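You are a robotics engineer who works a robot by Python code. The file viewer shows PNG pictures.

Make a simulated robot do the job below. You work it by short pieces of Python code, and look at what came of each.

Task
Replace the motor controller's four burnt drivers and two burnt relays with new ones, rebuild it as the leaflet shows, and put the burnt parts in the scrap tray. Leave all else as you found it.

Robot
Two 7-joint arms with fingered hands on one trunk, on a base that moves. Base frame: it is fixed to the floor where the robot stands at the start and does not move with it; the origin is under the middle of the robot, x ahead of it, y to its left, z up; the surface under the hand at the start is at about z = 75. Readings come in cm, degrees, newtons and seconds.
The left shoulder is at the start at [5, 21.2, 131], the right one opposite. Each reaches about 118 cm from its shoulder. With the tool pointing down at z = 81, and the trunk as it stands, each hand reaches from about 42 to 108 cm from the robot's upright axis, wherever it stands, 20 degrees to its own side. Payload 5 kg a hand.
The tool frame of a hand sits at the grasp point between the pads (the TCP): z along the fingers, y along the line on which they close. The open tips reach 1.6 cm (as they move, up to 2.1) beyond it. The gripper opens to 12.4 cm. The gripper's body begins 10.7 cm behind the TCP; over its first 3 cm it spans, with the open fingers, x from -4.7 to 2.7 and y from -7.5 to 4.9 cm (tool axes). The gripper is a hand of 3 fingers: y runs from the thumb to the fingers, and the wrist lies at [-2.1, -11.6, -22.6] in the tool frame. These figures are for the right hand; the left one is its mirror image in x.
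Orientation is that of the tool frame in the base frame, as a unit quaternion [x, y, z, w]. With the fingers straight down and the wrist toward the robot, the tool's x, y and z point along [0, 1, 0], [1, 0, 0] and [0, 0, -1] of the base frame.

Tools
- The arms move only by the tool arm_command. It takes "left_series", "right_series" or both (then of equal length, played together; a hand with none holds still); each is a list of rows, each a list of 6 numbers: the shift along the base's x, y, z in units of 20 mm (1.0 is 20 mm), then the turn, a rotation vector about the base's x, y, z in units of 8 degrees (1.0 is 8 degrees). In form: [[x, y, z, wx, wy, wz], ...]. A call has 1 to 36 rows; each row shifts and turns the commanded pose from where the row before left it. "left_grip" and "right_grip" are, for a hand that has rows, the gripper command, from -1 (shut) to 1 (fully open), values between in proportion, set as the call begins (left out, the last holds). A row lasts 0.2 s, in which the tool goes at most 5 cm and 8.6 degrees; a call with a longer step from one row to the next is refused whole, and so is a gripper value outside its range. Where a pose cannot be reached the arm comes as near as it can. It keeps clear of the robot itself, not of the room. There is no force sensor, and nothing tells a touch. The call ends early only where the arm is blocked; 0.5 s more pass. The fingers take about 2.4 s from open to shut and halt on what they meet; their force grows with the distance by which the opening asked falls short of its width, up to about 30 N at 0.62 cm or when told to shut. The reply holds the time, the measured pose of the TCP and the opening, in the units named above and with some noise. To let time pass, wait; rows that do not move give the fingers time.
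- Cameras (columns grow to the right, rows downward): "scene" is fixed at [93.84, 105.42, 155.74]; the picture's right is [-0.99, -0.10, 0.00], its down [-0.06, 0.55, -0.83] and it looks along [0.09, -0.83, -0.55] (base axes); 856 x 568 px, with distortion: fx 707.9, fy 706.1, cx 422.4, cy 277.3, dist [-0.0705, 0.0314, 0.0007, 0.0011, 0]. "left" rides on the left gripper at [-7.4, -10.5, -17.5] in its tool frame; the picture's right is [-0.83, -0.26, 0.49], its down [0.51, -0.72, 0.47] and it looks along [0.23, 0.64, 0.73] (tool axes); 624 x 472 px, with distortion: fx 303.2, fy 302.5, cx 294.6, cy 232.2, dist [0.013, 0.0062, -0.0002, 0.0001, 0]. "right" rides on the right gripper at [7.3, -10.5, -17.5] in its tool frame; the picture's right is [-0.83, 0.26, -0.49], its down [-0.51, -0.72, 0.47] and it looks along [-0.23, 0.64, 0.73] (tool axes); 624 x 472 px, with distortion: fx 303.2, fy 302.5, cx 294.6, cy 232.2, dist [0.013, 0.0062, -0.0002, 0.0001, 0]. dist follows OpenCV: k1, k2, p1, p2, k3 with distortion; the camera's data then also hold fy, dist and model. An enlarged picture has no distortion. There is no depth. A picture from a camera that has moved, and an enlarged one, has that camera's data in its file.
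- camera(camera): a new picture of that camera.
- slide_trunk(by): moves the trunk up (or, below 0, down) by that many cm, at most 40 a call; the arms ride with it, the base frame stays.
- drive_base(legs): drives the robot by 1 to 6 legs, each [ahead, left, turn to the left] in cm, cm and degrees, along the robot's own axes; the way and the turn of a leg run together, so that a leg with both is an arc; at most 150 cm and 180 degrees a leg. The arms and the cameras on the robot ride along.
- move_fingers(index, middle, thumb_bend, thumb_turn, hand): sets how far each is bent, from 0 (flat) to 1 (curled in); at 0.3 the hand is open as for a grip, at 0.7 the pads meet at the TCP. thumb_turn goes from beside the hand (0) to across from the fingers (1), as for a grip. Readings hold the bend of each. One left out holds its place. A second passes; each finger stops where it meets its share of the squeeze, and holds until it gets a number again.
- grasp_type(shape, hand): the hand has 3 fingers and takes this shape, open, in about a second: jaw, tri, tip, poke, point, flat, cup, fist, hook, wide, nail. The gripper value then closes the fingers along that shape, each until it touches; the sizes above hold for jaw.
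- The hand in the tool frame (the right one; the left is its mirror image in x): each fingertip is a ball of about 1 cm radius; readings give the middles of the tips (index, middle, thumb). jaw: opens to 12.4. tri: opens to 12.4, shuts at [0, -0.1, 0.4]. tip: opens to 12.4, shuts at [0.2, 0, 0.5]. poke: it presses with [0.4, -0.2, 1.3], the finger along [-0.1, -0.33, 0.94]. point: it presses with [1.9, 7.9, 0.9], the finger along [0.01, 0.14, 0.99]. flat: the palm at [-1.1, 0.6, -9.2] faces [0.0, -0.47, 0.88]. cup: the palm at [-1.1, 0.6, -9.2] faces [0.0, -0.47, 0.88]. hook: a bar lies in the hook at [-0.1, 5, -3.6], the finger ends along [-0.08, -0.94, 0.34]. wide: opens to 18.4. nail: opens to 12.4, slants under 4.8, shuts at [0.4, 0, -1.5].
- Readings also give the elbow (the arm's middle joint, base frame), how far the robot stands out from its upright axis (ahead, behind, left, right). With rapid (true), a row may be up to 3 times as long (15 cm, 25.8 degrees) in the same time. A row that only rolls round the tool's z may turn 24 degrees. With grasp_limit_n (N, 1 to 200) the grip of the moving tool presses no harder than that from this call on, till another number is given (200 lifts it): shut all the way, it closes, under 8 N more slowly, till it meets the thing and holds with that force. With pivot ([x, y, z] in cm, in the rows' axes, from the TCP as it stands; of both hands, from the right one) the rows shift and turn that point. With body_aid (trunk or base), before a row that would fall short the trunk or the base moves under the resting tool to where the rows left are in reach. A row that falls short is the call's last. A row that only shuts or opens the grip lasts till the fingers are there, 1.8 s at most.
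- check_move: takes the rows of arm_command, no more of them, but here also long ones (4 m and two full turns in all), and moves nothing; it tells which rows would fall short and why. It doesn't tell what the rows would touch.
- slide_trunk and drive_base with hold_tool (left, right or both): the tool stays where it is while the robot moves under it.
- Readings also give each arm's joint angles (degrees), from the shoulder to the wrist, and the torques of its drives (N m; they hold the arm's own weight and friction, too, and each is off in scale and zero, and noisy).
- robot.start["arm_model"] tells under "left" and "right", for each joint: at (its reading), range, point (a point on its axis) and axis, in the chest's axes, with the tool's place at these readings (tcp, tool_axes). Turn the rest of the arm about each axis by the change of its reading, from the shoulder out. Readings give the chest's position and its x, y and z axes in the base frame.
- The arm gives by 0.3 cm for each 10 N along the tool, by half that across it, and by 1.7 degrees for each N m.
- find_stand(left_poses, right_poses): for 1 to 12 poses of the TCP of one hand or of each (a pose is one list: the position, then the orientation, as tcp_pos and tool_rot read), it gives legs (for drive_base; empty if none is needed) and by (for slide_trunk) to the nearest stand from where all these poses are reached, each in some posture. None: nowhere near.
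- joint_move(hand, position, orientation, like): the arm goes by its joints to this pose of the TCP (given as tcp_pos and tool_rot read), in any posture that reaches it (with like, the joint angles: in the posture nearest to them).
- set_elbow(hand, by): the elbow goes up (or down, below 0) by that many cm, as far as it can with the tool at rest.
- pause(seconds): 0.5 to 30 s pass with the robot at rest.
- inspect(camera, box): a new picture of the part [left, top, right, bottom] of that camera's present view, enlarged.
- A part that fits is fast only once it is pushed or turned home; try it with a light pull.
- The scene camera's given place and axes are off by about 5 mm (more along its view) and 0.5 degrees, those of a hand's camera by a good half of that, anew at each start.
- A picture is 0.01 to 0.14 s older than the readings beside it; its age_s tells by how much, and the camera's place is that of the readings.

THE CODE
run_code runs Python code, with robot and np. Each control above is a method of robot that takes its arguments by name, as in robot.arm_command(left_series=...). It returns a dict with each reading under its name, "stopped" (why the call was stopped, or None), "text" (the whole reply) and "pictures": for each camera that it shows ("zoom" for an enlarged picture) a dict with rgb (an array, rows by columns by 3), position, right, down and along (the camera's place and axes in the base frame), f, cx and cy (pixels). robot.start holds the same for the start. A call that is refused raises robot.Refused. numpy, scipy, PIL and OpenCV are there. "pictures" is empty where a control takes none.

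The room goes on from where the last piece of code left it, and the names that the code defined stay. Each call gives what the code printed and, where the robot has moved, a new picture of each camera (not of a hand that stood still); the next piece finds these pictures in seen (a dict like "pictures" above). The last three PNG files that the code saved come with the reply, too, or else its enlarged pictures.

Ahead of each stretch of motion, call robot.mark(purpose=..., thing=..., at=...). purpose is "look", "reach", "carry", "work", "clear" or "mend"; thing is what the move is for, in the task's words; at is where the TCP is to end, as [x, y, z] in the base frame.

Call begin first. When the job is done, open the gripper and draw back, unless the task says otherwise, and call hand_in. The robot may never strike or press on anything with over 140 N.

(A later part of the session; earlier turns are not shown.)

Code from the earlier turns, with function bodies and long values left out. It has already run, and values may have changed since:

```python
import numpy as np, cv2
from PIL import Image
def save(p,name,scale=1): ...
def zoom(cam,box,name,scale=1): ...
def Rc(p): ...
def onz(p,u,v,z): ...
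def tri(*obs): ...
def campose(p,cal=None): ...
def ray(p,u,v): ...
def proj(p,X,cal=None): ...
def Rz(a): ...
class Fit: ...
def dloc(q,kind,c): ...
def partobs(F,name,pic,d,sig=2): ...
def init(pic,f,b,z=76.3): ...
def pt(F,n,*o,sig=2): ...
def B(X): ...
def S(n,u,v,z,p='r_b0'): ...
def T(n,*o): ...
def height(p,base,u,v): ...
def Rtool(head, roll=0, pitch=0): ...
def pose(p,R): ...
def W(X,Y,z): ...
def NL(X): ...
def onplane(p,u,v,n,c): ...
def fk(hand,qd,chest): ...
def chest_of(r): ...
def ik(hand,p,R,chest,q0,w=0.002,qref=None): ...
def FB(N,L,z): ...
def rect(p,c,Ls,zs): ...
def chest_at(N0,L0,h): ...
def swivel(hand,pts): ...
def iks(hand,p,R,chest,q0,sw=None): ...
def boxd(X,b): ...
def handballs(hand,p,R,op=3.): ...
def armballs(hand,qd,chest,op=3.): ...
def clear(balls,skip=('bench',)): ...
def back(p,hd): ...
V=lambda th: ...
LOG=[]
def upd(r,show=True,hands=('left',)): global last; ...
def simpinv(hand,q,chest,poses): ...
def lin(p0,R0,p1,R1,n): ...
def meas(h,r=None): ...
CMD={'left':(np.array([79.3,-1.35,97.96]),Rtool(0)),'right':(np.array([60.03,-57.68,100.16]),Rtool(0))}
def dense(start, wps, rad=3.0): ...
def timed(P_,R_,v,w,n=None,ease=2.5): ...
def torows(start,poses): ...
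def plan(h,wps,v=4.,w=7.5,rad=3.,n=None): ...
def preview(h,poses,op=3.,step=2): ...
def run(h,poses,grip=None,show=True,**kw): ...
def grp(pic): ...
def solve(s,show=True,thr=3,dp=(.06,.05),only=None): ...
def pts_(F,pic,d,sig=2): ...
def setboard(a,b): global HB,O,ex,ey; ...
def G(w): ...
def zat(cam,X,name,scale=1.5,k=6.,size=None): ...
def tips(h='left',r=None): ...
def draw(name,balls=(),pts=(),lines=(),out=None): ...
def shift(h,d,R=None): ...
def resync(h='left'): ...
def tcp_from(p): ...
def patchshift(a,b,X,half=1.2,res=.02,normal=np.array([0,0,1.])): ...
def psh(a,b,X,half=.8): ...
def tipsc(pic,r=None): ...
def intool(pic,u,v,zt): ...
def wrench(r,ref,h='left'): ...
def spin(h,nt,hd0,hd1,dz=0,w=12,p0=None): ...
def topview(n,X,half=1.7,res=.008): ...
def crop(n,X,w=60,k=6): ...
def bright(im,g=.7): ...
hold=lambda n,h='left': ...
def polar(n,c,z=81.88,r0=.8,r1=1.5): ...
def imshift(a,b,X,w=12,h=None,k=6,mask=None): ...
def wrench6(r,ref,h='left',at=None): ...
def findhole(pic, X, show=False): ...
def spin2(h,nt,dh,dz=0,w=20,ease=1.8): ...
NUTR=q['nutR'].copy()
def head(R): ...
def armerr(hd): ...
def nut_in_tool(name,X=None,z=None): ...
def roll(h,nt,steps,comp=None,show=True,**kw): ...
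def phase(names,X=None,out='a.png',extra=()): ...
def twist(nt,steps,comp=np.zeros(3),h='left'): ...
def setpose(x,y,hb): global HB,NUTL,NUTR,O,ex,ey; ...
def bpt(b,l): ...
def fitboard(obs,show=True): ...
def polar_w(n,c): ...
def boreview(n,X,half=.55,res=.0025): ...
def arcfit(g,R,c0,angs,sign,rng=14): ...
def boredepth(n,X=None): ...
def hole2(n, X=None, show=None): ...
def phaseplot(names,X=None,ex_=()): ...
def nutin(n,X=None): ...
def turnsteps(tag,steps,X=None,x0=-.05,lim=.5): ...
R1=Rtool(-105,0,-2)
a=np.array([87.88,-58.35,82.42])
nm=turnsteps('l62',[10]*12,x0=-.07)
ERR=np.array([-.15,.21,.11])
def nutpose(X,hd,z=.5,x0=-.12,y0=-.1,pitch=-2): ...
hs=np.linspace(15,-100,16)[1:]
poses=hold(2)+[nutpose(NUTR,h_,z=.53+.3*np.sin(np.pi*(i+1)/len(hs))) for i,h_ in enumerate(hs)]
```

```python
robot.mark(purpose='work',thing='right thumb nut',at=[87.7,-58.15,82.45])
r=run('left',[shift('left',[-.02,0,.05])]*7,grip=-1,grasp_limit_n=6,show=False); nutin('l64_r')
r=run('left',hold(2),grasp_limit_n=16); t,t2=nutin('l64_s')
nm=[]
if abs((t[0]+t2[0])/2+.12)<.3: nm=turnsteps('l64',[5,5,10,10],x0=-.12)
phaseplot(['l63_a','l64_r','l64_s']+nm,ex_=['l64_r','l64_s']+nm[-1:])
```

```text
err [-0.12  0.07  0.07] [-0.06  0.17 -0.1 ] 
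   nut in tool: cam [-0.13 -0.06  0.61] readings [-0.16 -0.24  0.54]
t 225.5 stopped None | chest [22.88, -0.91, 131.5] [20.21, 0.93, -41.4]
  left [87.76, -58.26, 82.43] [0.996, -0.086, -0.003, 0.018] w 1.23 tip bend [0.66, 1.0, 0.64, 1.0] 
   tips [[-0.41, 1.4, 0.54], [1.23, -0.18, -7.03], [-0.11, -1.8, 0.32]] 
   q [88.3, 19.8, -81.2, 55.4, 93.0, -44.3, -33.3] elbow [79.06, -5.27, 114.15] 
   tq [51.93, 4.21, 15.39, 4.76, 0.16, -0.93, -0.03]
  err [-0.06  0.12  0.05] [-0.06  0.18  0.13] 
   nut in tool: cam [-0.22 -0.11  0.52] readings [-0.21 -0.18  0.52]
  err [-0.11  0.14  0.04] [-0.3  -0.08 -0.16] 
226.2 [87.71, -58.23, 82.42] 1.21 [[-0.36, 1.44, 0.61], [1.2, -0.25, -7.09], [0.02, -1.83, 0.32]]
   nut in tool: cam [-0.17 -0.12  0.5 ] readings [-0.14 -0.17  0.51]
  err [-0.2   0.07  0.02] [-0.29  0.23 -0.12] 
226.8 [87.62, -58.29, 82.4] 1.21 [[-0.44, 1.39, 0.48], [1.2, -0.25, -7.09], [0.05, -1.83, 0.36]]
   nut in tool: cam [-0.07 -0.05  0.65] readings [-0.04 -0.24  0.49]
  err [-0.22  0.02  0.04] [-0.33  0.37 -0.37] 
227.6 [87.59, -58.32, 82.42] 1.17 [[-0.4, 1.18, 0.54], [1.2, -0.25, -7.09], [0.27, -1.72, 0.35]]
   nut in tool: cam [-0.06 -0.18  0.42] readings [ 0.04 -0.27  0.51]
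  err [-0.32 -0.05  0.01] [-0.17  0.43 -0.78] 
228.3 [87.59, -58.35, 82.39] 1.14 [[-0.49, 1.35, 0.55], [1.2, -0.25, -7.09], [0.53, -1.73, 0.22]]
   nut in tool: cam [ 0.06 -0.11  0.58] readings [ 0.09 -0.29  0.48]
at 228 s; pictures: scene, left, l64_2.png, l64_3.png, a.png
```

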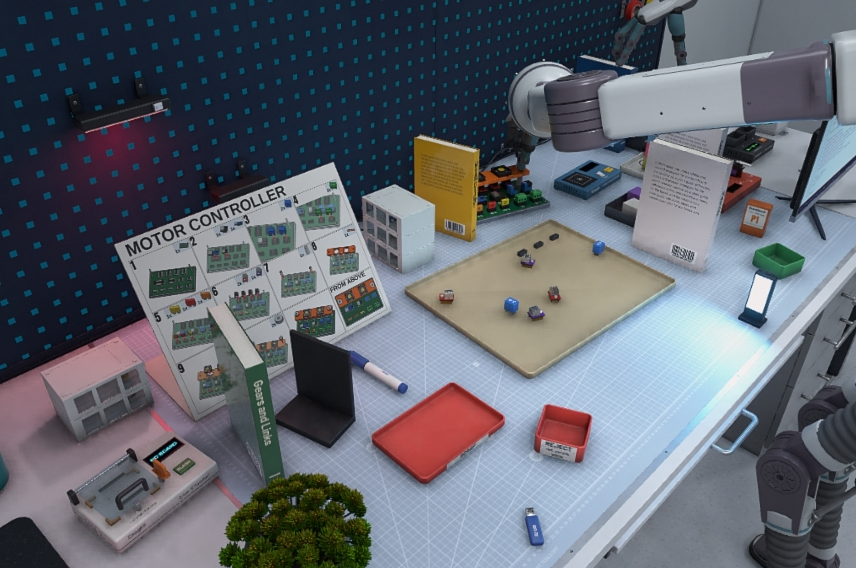

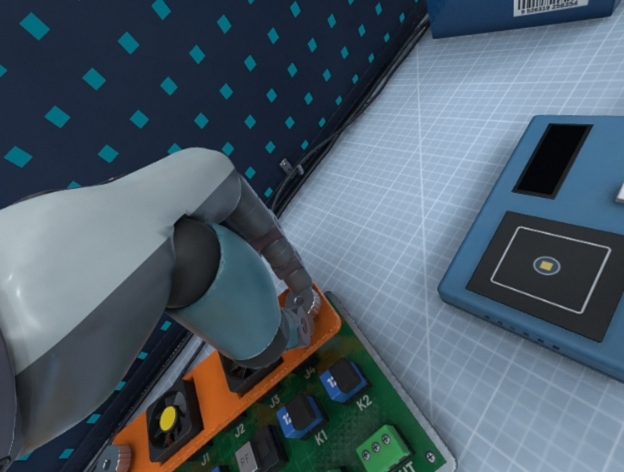

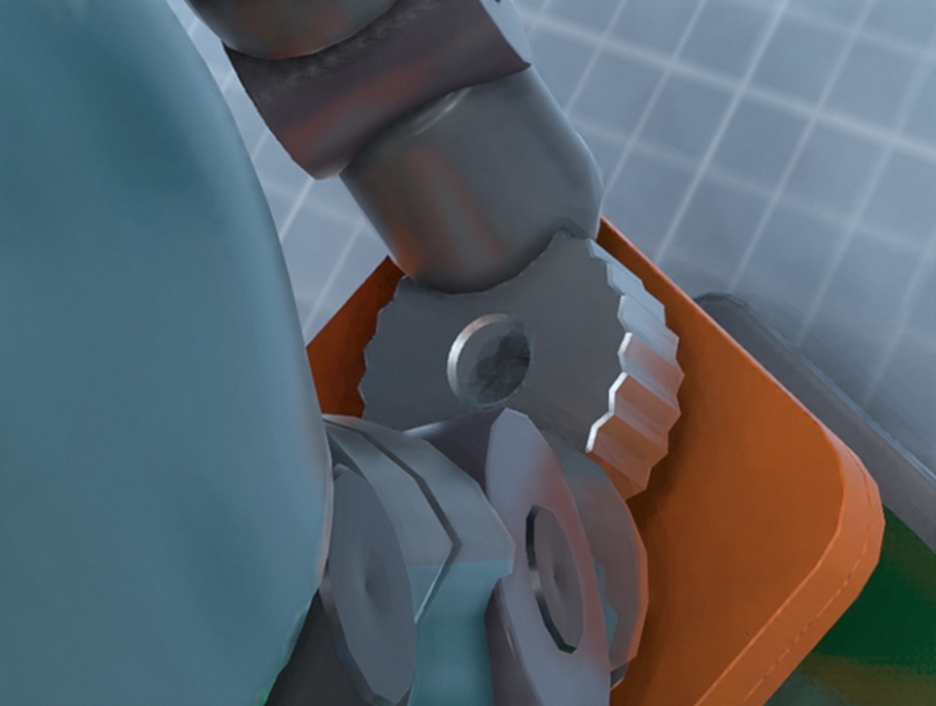

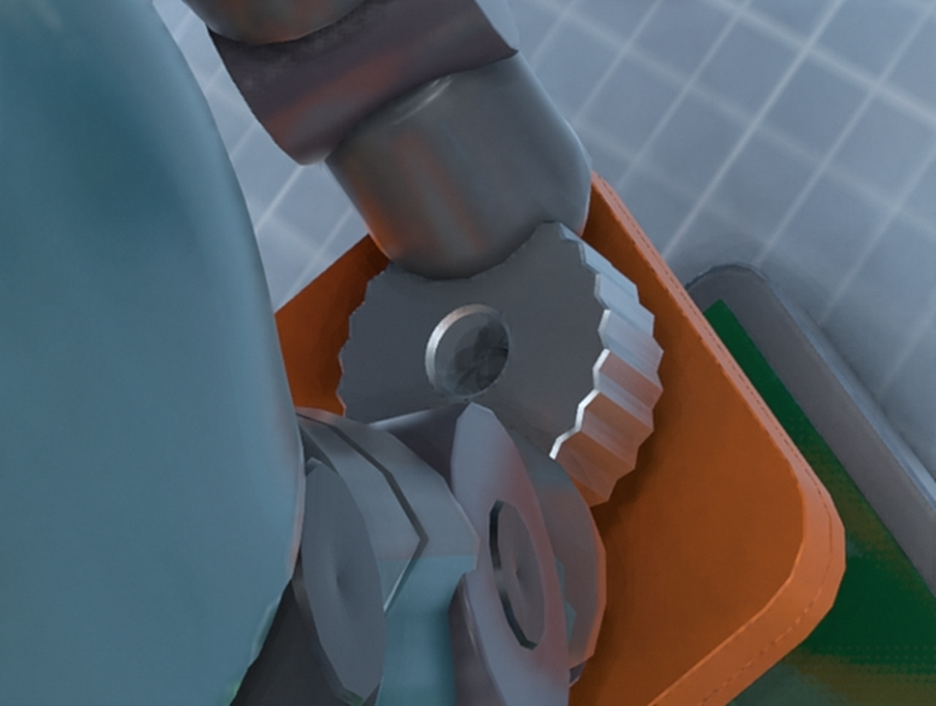

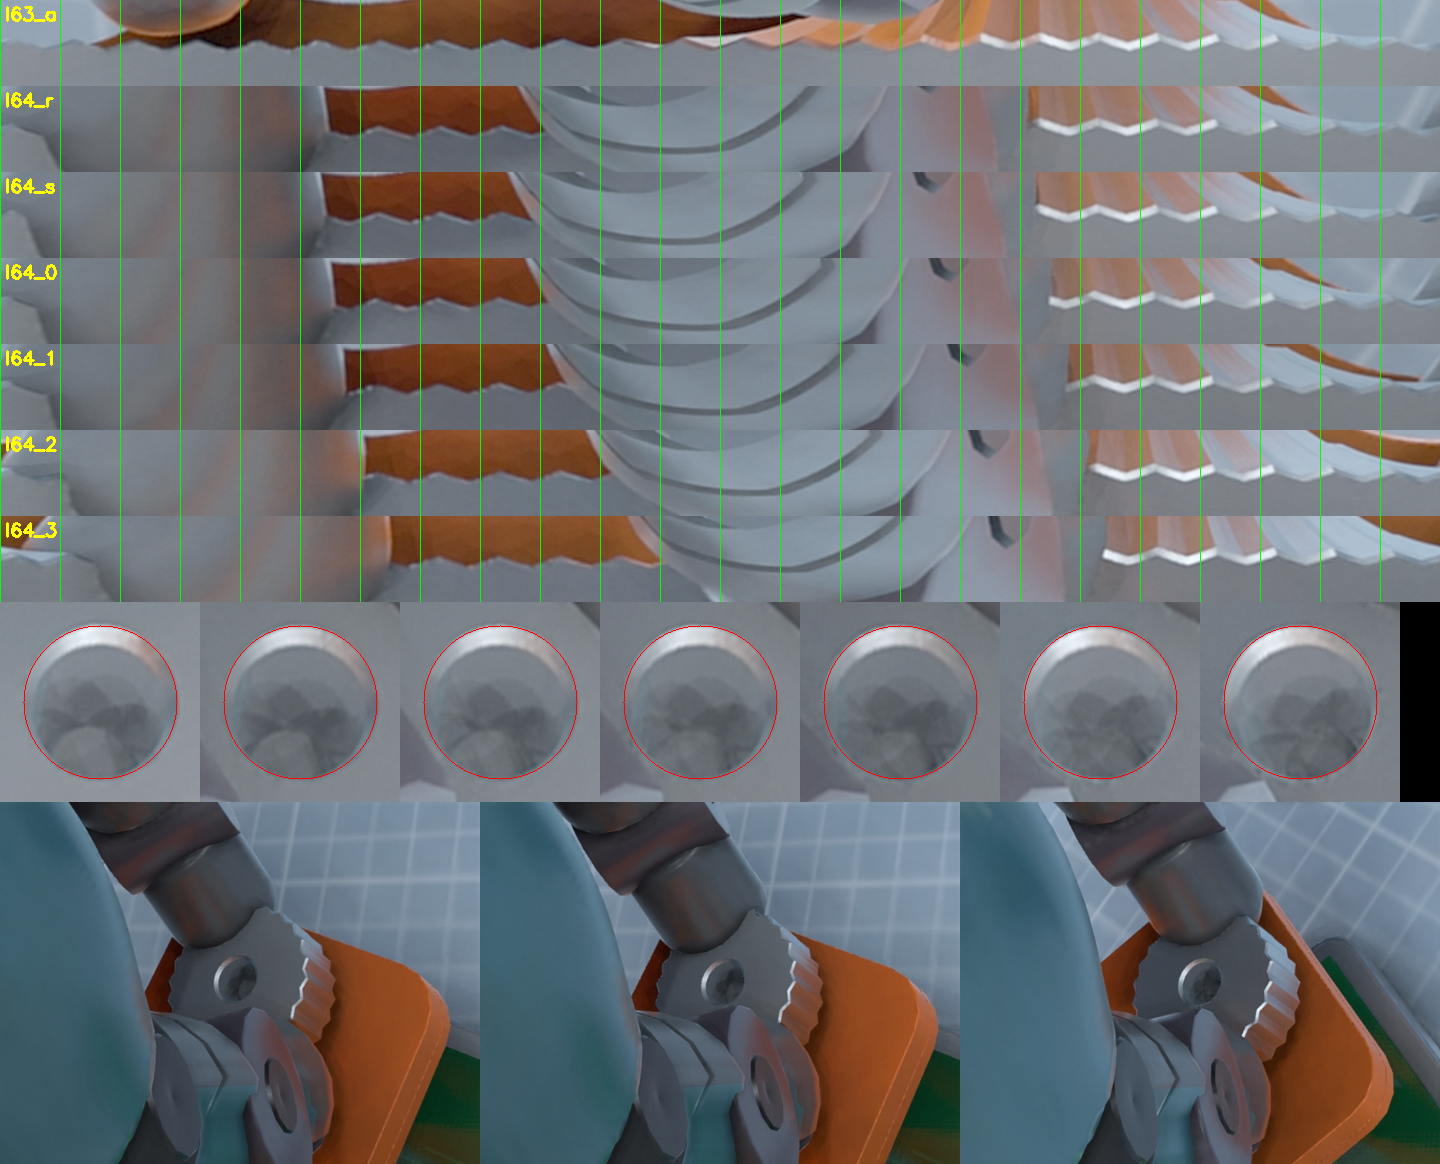

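```python
nm=[]
for k,dz in enumerate((-.25,-.25)):
    r=run('left',[shift('left',[0,0,dz])],show=False); print(r['t'],r['left_tcp_pos'],r['left_grip_width'],np.array(r['left_fingertips']).tolist(),wrench6(last,LOG[-8-k+1])[0],r['left_joint torques'])
    nm.append('l65_%d'%k); nutin(nm[-1])
phaseplot(['l64_3']+nm,ex_=['l64_3']+nm)
```

```text
err [-0.07  0.13  0.35] [-0.13  0.21 -0.42] 
228.9 [87.84, -58.17, 82.48] 1.13 [[-0.33, 1.44, 0.65], [1.2, -0.25, -7.09], [0.11, -1.82, 0.34]] [-1.36 -2.05 -4.67  0.39 -0.16  0.11] [47.67, 2.11, 14.8, 3.86, 0.05, -1.22, -0.2]
   nut in tool: cam [-0.2  -0.15  0.56] readings [-0.21 -0.2   0.57]
  err [0.93 0.3  0.62] [-0.23  0.08  0.05] 
229.6 [88.84, -58.0, 82.5] 0.95 [[-0.31, 0.86, 0.41], [1.2, -0.25, -7.09], [0.29, -0.4, -0.22]] [-15.03  -4.76  -9.8    0.2   -0.3    0.11] [38.2, -9.19, 12.67, 12.34, 2.39, -0.5, 0.26]
   nut in tool: cam [-1.16 -0.36  0.42] readings [-1.2  -0.39  0.59]
at 230 s; pictures: scene, left, l65_0.png, l65_1.png, a.png
```

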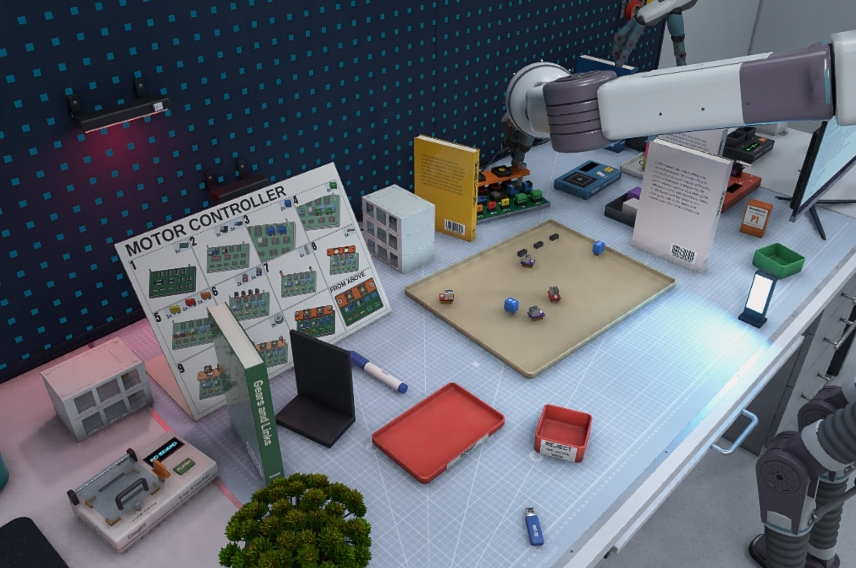

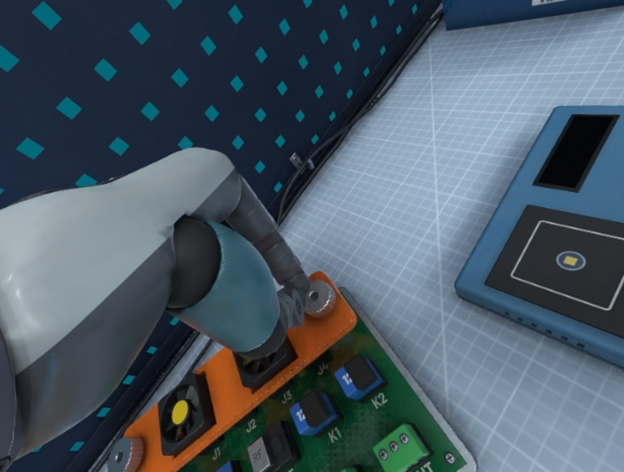

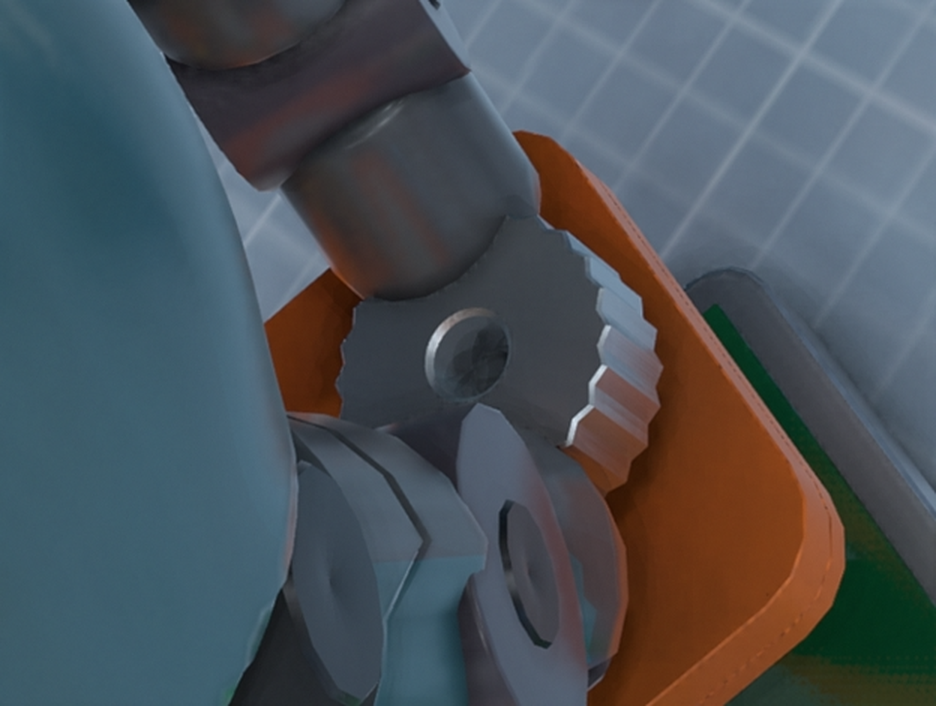

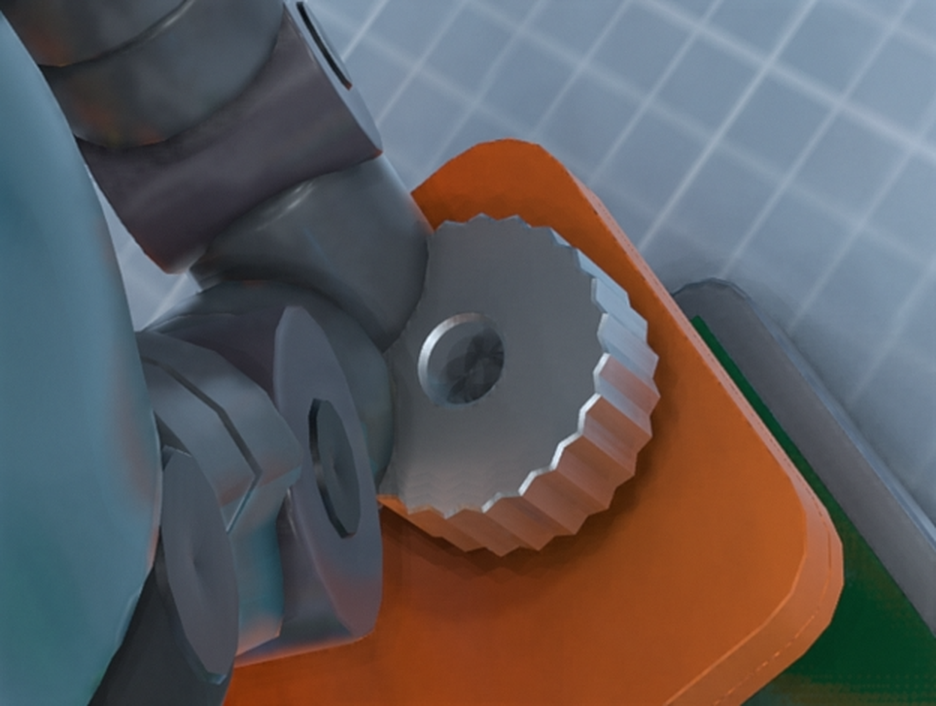

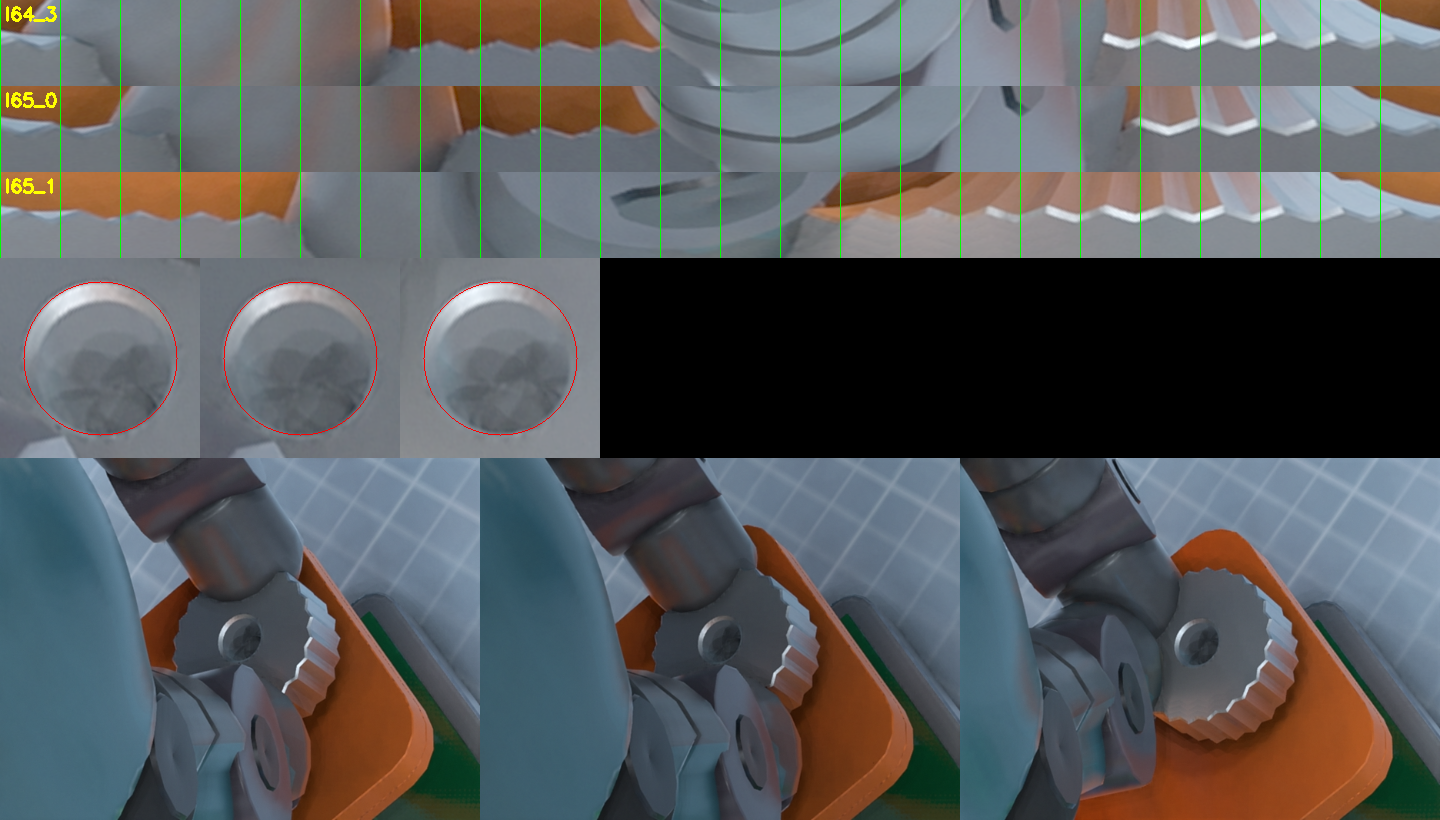

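```python
robot.mark(purpose='mend',thing='right thumb nut',at=[87.7,-58.15,82.6])
hs=np.linspace(-70,-108,6)[1:]
poses=[shift('left',[0,0,.5])]+[shift('left',[0,0,.7])]*2+[nutpose(NUTR,h_,z=.68+.3*np.sin(np.pi*(i+1)/len(hs)),pitch=0,x0=-.1) for i,h_ in enumerate(hs)]
r=run('left',poses,grip=G(2.9),grasp_limit_n=200); ref=last
t,t2=nutin('l66_a'); print(hole2('l66_a'),NUTR); phaseplot(['l63_a','l66_a']); Image.fromarray(boredepth('l66_a')).save('b.png')
```

```text
t 232.1 stopped None | chest [22.71, -0.97, 131.39] [20.2, 0.93, -41.4]
  left [87.53, -58.26, 82.64] [0.988, -0.157, -0.002, 0.001] w 3.06 tip bend [0.6, 0.93, 0.6, 1.0] 
   tips [[-0.13, 2.43, 0.47], [1.26, -0.36, -5.73], [0.0, -2.58, 0.27]] 
   q [88.9, 16.9, -80.5, 49.3, 98.7, -50.4, -45.9] elbow [78.06, -7.56, 114.79] 
   tq [54.74, 1.54, 15.2, 5.09, 0.48, -0.34, 0.01]
  err [-0.27  0.14  0.17] [-0.08  0.24 -0.06] 
   nut in tool: cam [-0.47 -0.07  0.84] readings [-0.01 -0.2   0.74]
[ 87.08  -57.935  81.903] [ 87.583 -58.067  81.903]
l66_a rise cm -0.002
at 232 s; pictures: scene, left, l66_a.png, a.png, b.png
```

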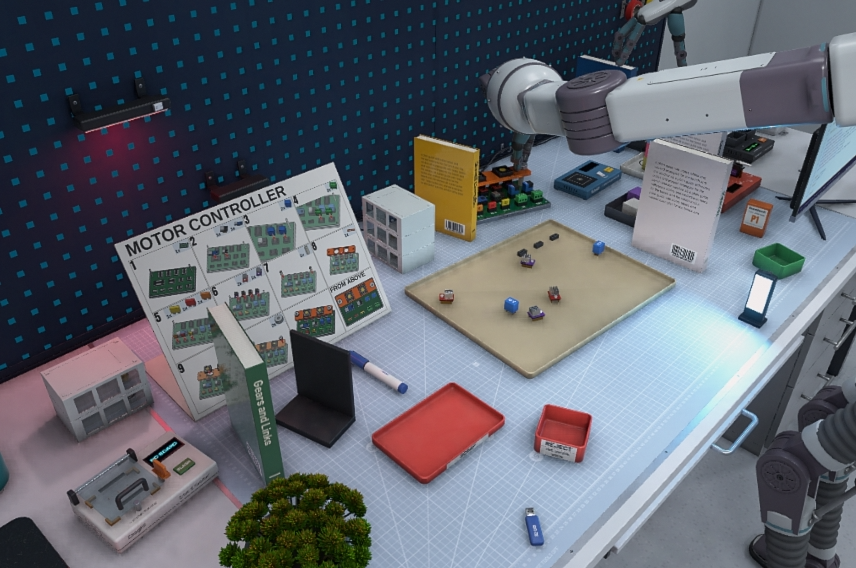

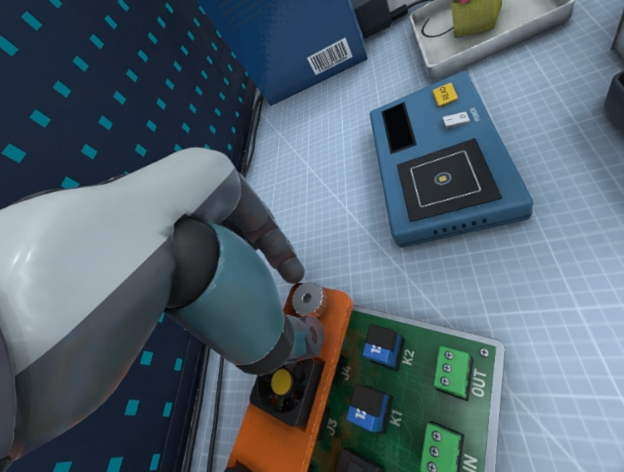

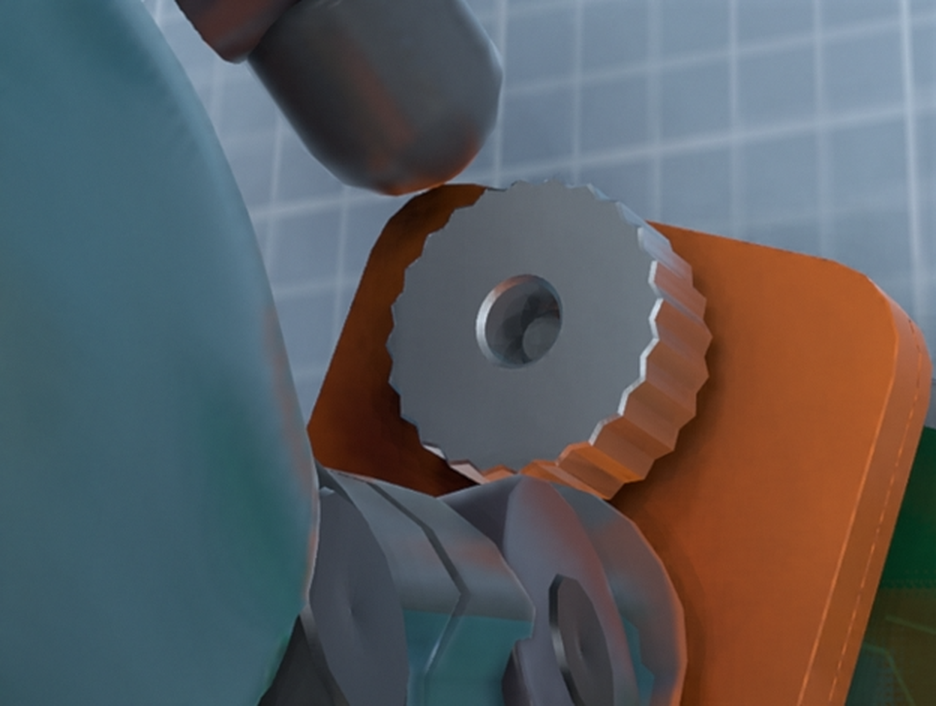

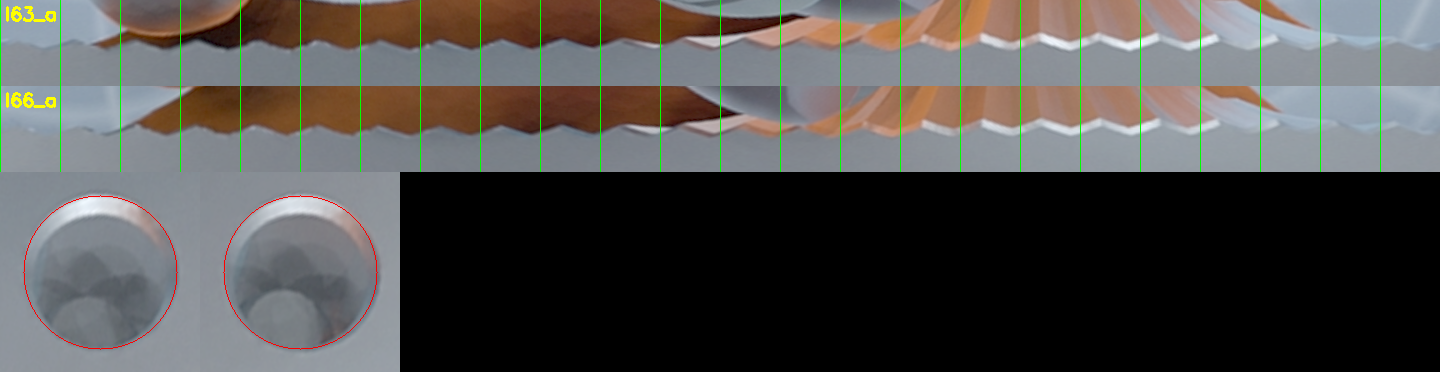

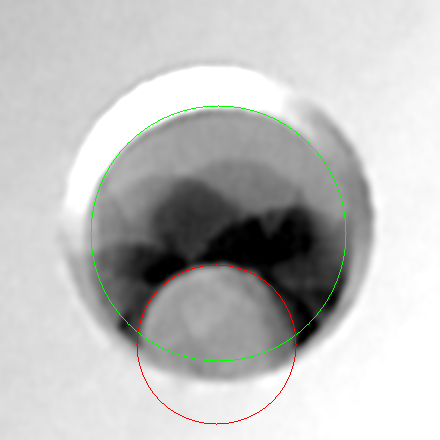

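```python
NUTR=np.array([87.12,-57.95,81.903])
robot.mark(purpose='work',thing='right thumb nut',at=[87.2,-58.05,82.55])
pp=nutpose(NUTR,-108,z=.66,pitch=0,x0=-.12)
r=run('left',[pp,pp],show=False); t,t2=nutin('l67_q')
x=(t[0]+t2[0])/2+.12; y=(t[1]+t2[1])/2+.1
pp=shift('left',CMD['left'][1]@np.array([x,y,0])*.8)
r=run('left',[pp]*7,grip=-1,grasp_limit_n=6,show=False); nutin('l67_r')
r=run('left',[shift('left',[0,0,-.28])]*2,grasp_limit_n=10); t,t2=nutin('l67_s'); print(wrench(last,ref)[0])
nm=[]
if abs((t[0]+t2[0])/2+.12)<.3: nm=turnsteps('l67',[5,5,10,10],x0=-.12,lim=.35)
phaseplot(['l66_a','l67_r','l67_s']+nm,ex_=['l67_r','l67_s']+nm[-1:])
```

```text
err [-0.32  0.01  0.16] [0.04 0.23 0.05] 
   nut in tool: cam [ 0.01 -0.08  0.88] readings [-0.01 -0.34  0.71]
  err [-0.06  0.22  0.09] [0.04 0.23 0.05] 
   nut in tool: cam [-0.15  0.04  0.7 ] readings [-0.29  0.02  0.64]
t 235.0 stopped None | chest [22.74, -0.99, 131.55] [20.2, 0.93, -41.4]
  left [87.28, -58.21, 82.4] [0.988, -0.156, -0.001, 0.0] w 2.32 tip bend [0.63, 1.0, 0.62, 1.0] 
   tips [[-0.28, 1.97, 0.45], [1.27, -0.38, -7.06], [0.04, -2.11, 0.33]] 
   q [88.7, 17.2, -80.5, 50.1, 98.2, -50.1, -45.1] elbow [78.09, -7.36, 114.37] 
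   tq [50.27, 1.71, 14.19, 4.68, 0.35, -0.62, -0.05]
  err [-0.19  0.03  0.23] [0.02 0.11 0.05] 
   nut in tool: cam [-0.21 -0.03  0.52] readings [-0.23 -0.2   0.5 ]
[-0.532 -0.218 -4.09 ]
  err [0.09 0.26 0.25] [ 0.01  0.11 -0.1 ] 
235.7 [87.57, -57.97, 82.42] 2.0 [[-0.31, 1.6, 0.45], [1.27, -0.38, -7.06], [0.04, -1.7, 0.3]]
   nut in tool: cam [-0.27  0.1   0.53] readings [-0.44  0.08  0.52]
  err [-0.04  0.22  0.21] [0.   0.   0.09] 
236.4 [87.21, -57.94, 82.38] 1.64 [[-0.36, 1.65, 0.54], [1.27, -0.38, -7.06], [0.04, -1.7, 0.3]]
   nut in tool: cam [-0.02  0.11  0.55] readings [-0.09  0.02  0.48]
  err [-0.11  0.16  0.25] [0.23 0.12 0.06] 
237.3 [87.14, -57.98, 82.42] 1.49 [[-0.19, 1.61, 0.41], [1.31, -0.22, -7.04], [0.19, -1.81, 0.37]]
   nut in tool: cam [0.07 0.04 0.56] readings [-0.02 -0.03  0.52]
  err [-0.11  0.06  0.28] [-0.26  0.32  0.06] 
238.2 [87.28, -58.06, 82.45] 1.36 [[-0.31, 1.64, 0.53], [1.22, -0.39, -6.91], [0.19, -1.81, 0.37]]
   nut in tool: cam [-0.03 -0.01  0.58] readings [-0.13 -0.14  0.55]
at 238 s; pictures: scene, left, l67_2.png, l67_3.png, a.png
```

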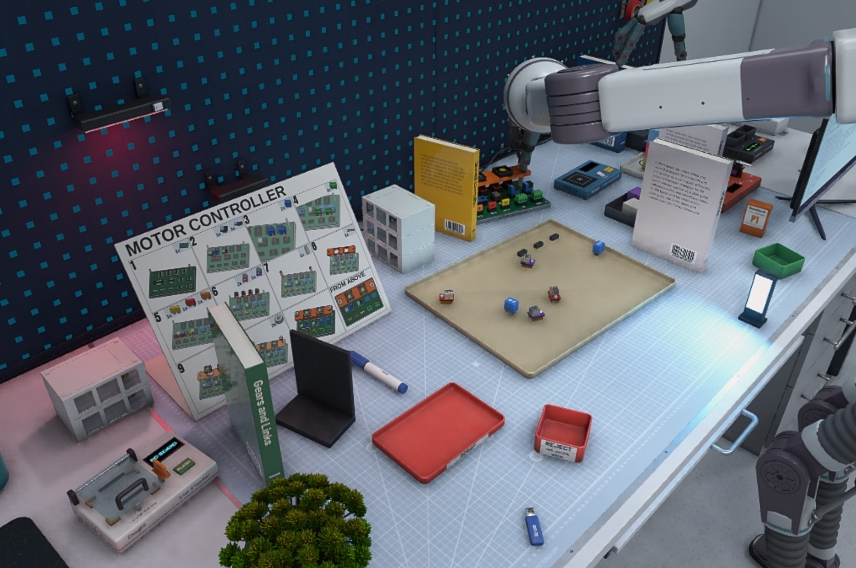

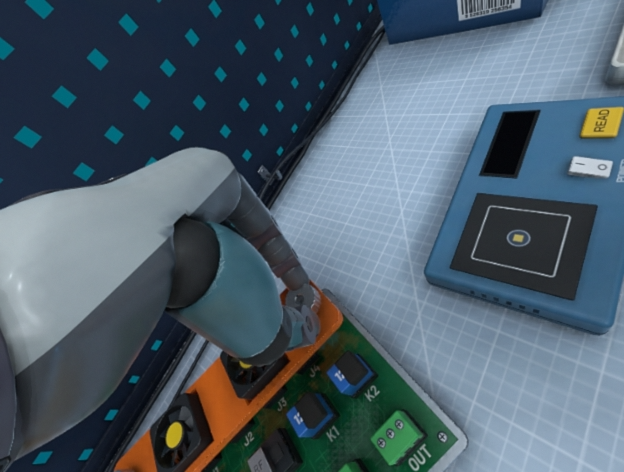

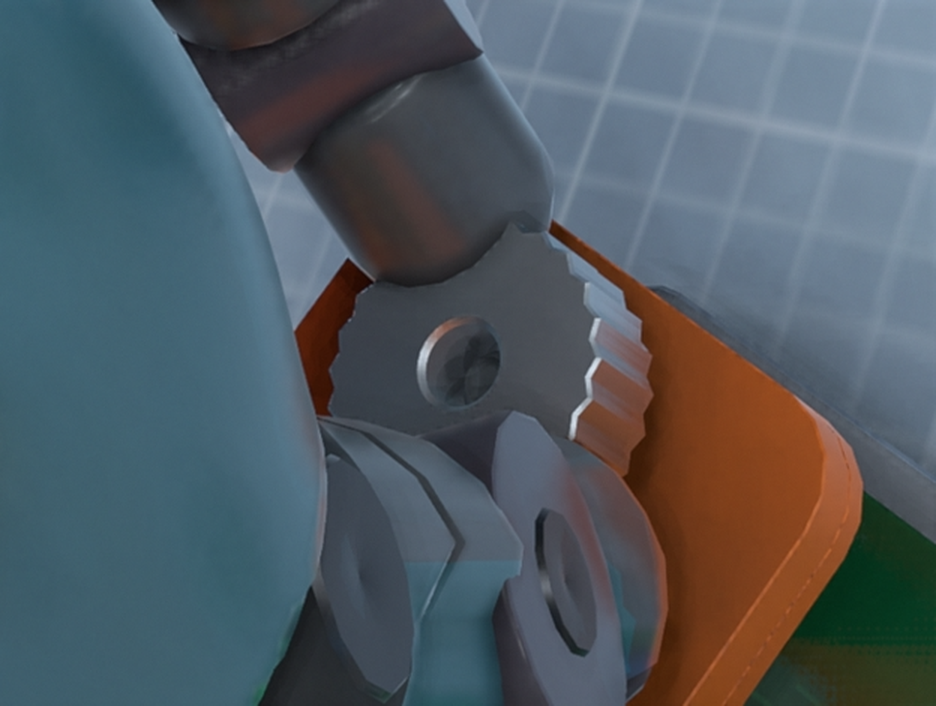

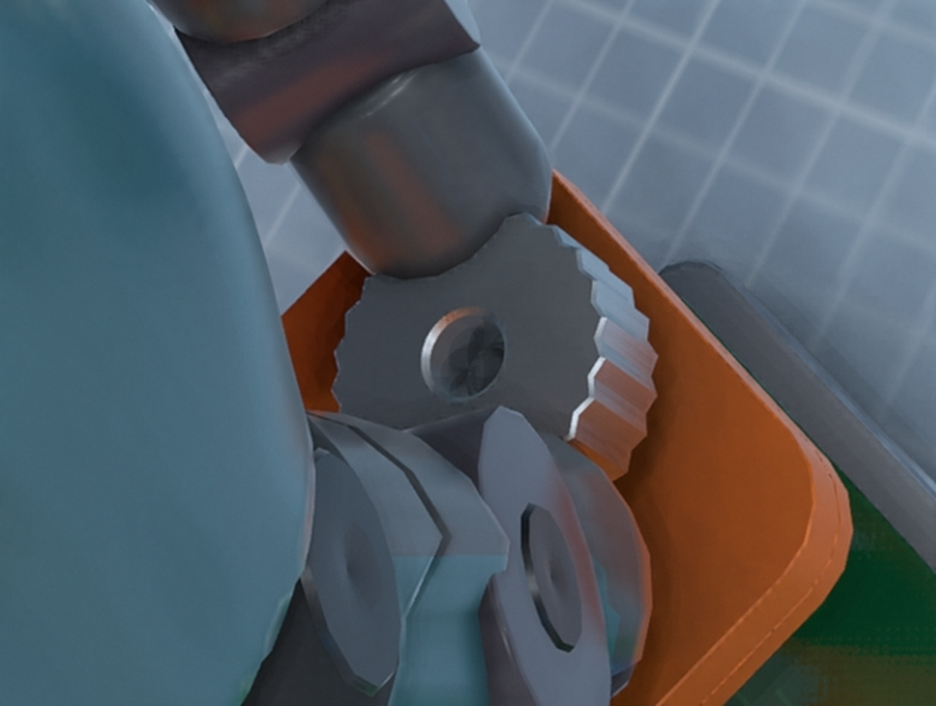

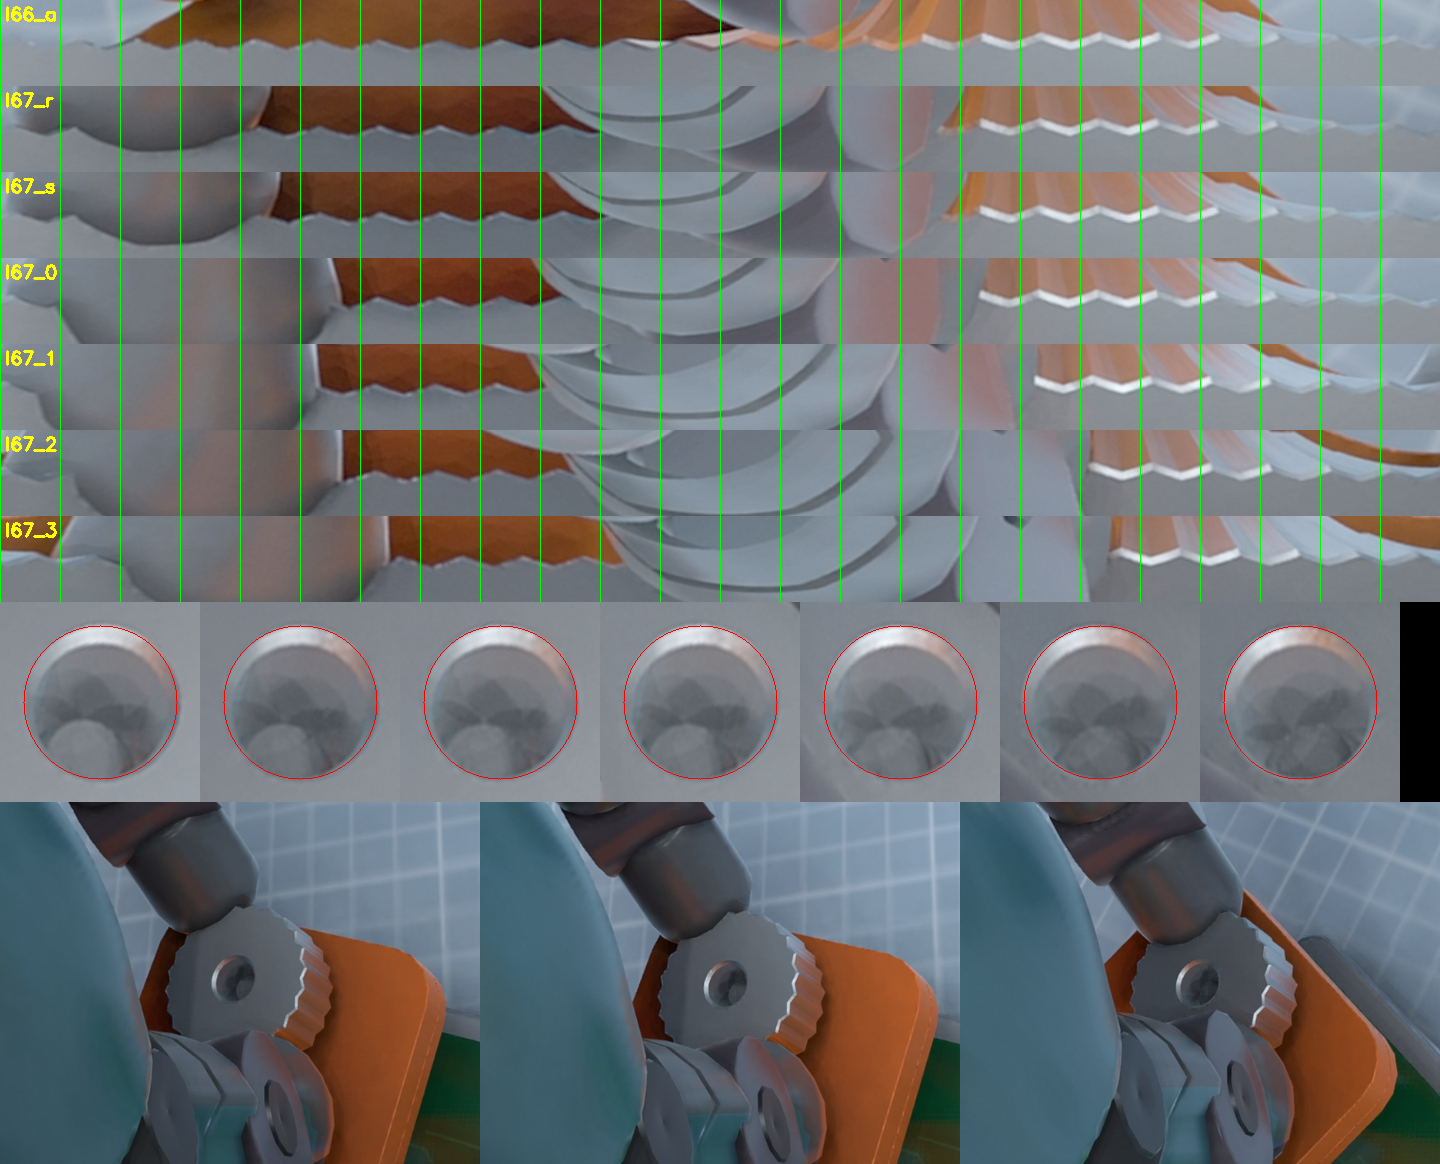

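```python
import inspect as _i
import dis
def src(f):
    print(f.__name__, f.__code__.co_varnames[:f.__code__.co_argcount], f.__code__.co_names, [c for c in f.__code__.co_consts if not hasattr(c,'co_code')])
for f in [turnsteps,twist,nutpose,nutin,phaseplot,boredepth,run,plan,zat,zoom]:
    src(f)
```

```text
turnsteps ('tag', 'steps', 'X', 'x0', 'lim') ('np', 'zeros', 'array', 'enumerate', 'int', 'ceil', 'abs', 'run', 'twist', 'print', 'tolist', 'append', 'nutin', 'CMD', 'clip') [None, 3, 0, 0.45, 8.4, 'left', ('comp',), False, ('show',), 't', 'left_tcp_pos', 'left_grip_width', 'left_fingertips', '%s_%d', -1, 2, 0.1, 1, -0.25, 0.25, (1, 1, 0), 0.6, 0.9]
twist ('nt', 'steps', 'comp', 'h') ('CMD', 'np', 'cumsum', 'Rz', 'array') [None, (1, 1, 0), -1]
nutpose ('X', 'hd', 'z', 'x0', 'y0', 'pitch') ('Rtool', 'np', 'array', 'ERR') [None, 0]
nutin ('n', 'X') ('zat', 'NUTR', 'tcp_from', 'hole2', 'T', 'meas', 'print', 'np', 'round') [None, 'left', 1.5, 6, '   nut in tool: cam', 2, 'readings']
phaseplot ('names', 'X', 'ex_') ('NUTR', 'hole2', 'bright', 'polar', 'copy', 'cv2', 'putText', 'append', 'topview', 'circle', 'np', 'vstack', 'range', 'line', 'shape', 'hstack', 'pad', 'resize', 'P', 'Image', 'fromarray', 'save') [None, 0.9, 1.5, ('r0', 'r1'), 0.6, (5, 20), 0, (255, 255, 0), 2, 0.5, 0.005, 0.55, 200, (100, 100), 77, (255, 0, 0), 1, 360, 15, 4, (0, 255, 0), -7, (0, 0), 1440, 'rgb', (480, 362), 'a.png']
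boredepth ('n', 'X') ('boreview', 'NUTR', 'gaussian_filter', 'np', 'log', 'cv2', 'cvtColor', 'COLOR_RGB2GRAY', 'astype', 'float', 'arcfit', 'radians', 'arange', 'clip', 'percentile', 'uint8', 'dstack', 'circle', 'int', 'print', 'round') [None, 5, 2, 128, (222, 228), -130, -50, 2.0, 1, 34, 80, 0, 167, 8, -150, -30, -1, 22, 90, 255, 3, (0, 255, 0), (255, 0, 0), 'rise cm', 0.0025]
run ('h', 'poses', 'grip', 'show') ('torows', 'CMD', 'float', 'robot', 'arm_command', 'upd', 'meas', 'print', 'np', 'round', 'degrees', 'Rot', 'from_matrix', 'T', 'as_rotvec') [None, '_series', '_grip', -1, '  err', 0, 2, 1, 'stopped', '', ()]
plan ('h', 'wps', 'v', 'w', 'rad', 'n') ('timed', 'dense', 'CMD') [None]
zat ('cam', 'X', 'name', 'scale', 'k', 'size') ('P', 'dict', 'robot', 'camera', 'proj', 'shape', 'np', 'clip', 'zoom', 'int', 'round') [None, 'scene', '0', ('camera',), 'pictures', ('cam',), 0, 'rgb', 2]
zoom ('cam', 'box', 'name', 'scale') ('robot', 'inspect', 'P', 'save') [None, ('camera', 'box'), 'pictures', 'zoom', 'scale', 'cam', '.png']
at 238 s; pictures: none, as the robot has not moved
```

```python
zat('left',NUTR,'l70_a',scale=1.5,k=5)
zat('right',NUTR,'r70_a',scale=1.5,k=6)
zat('scene',W(0,8,79),'s70_a',scale=1.5,k=5)
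```

```text
at 238 s; pictures: l70_a.png, r70_a.png, s70_a.png
```

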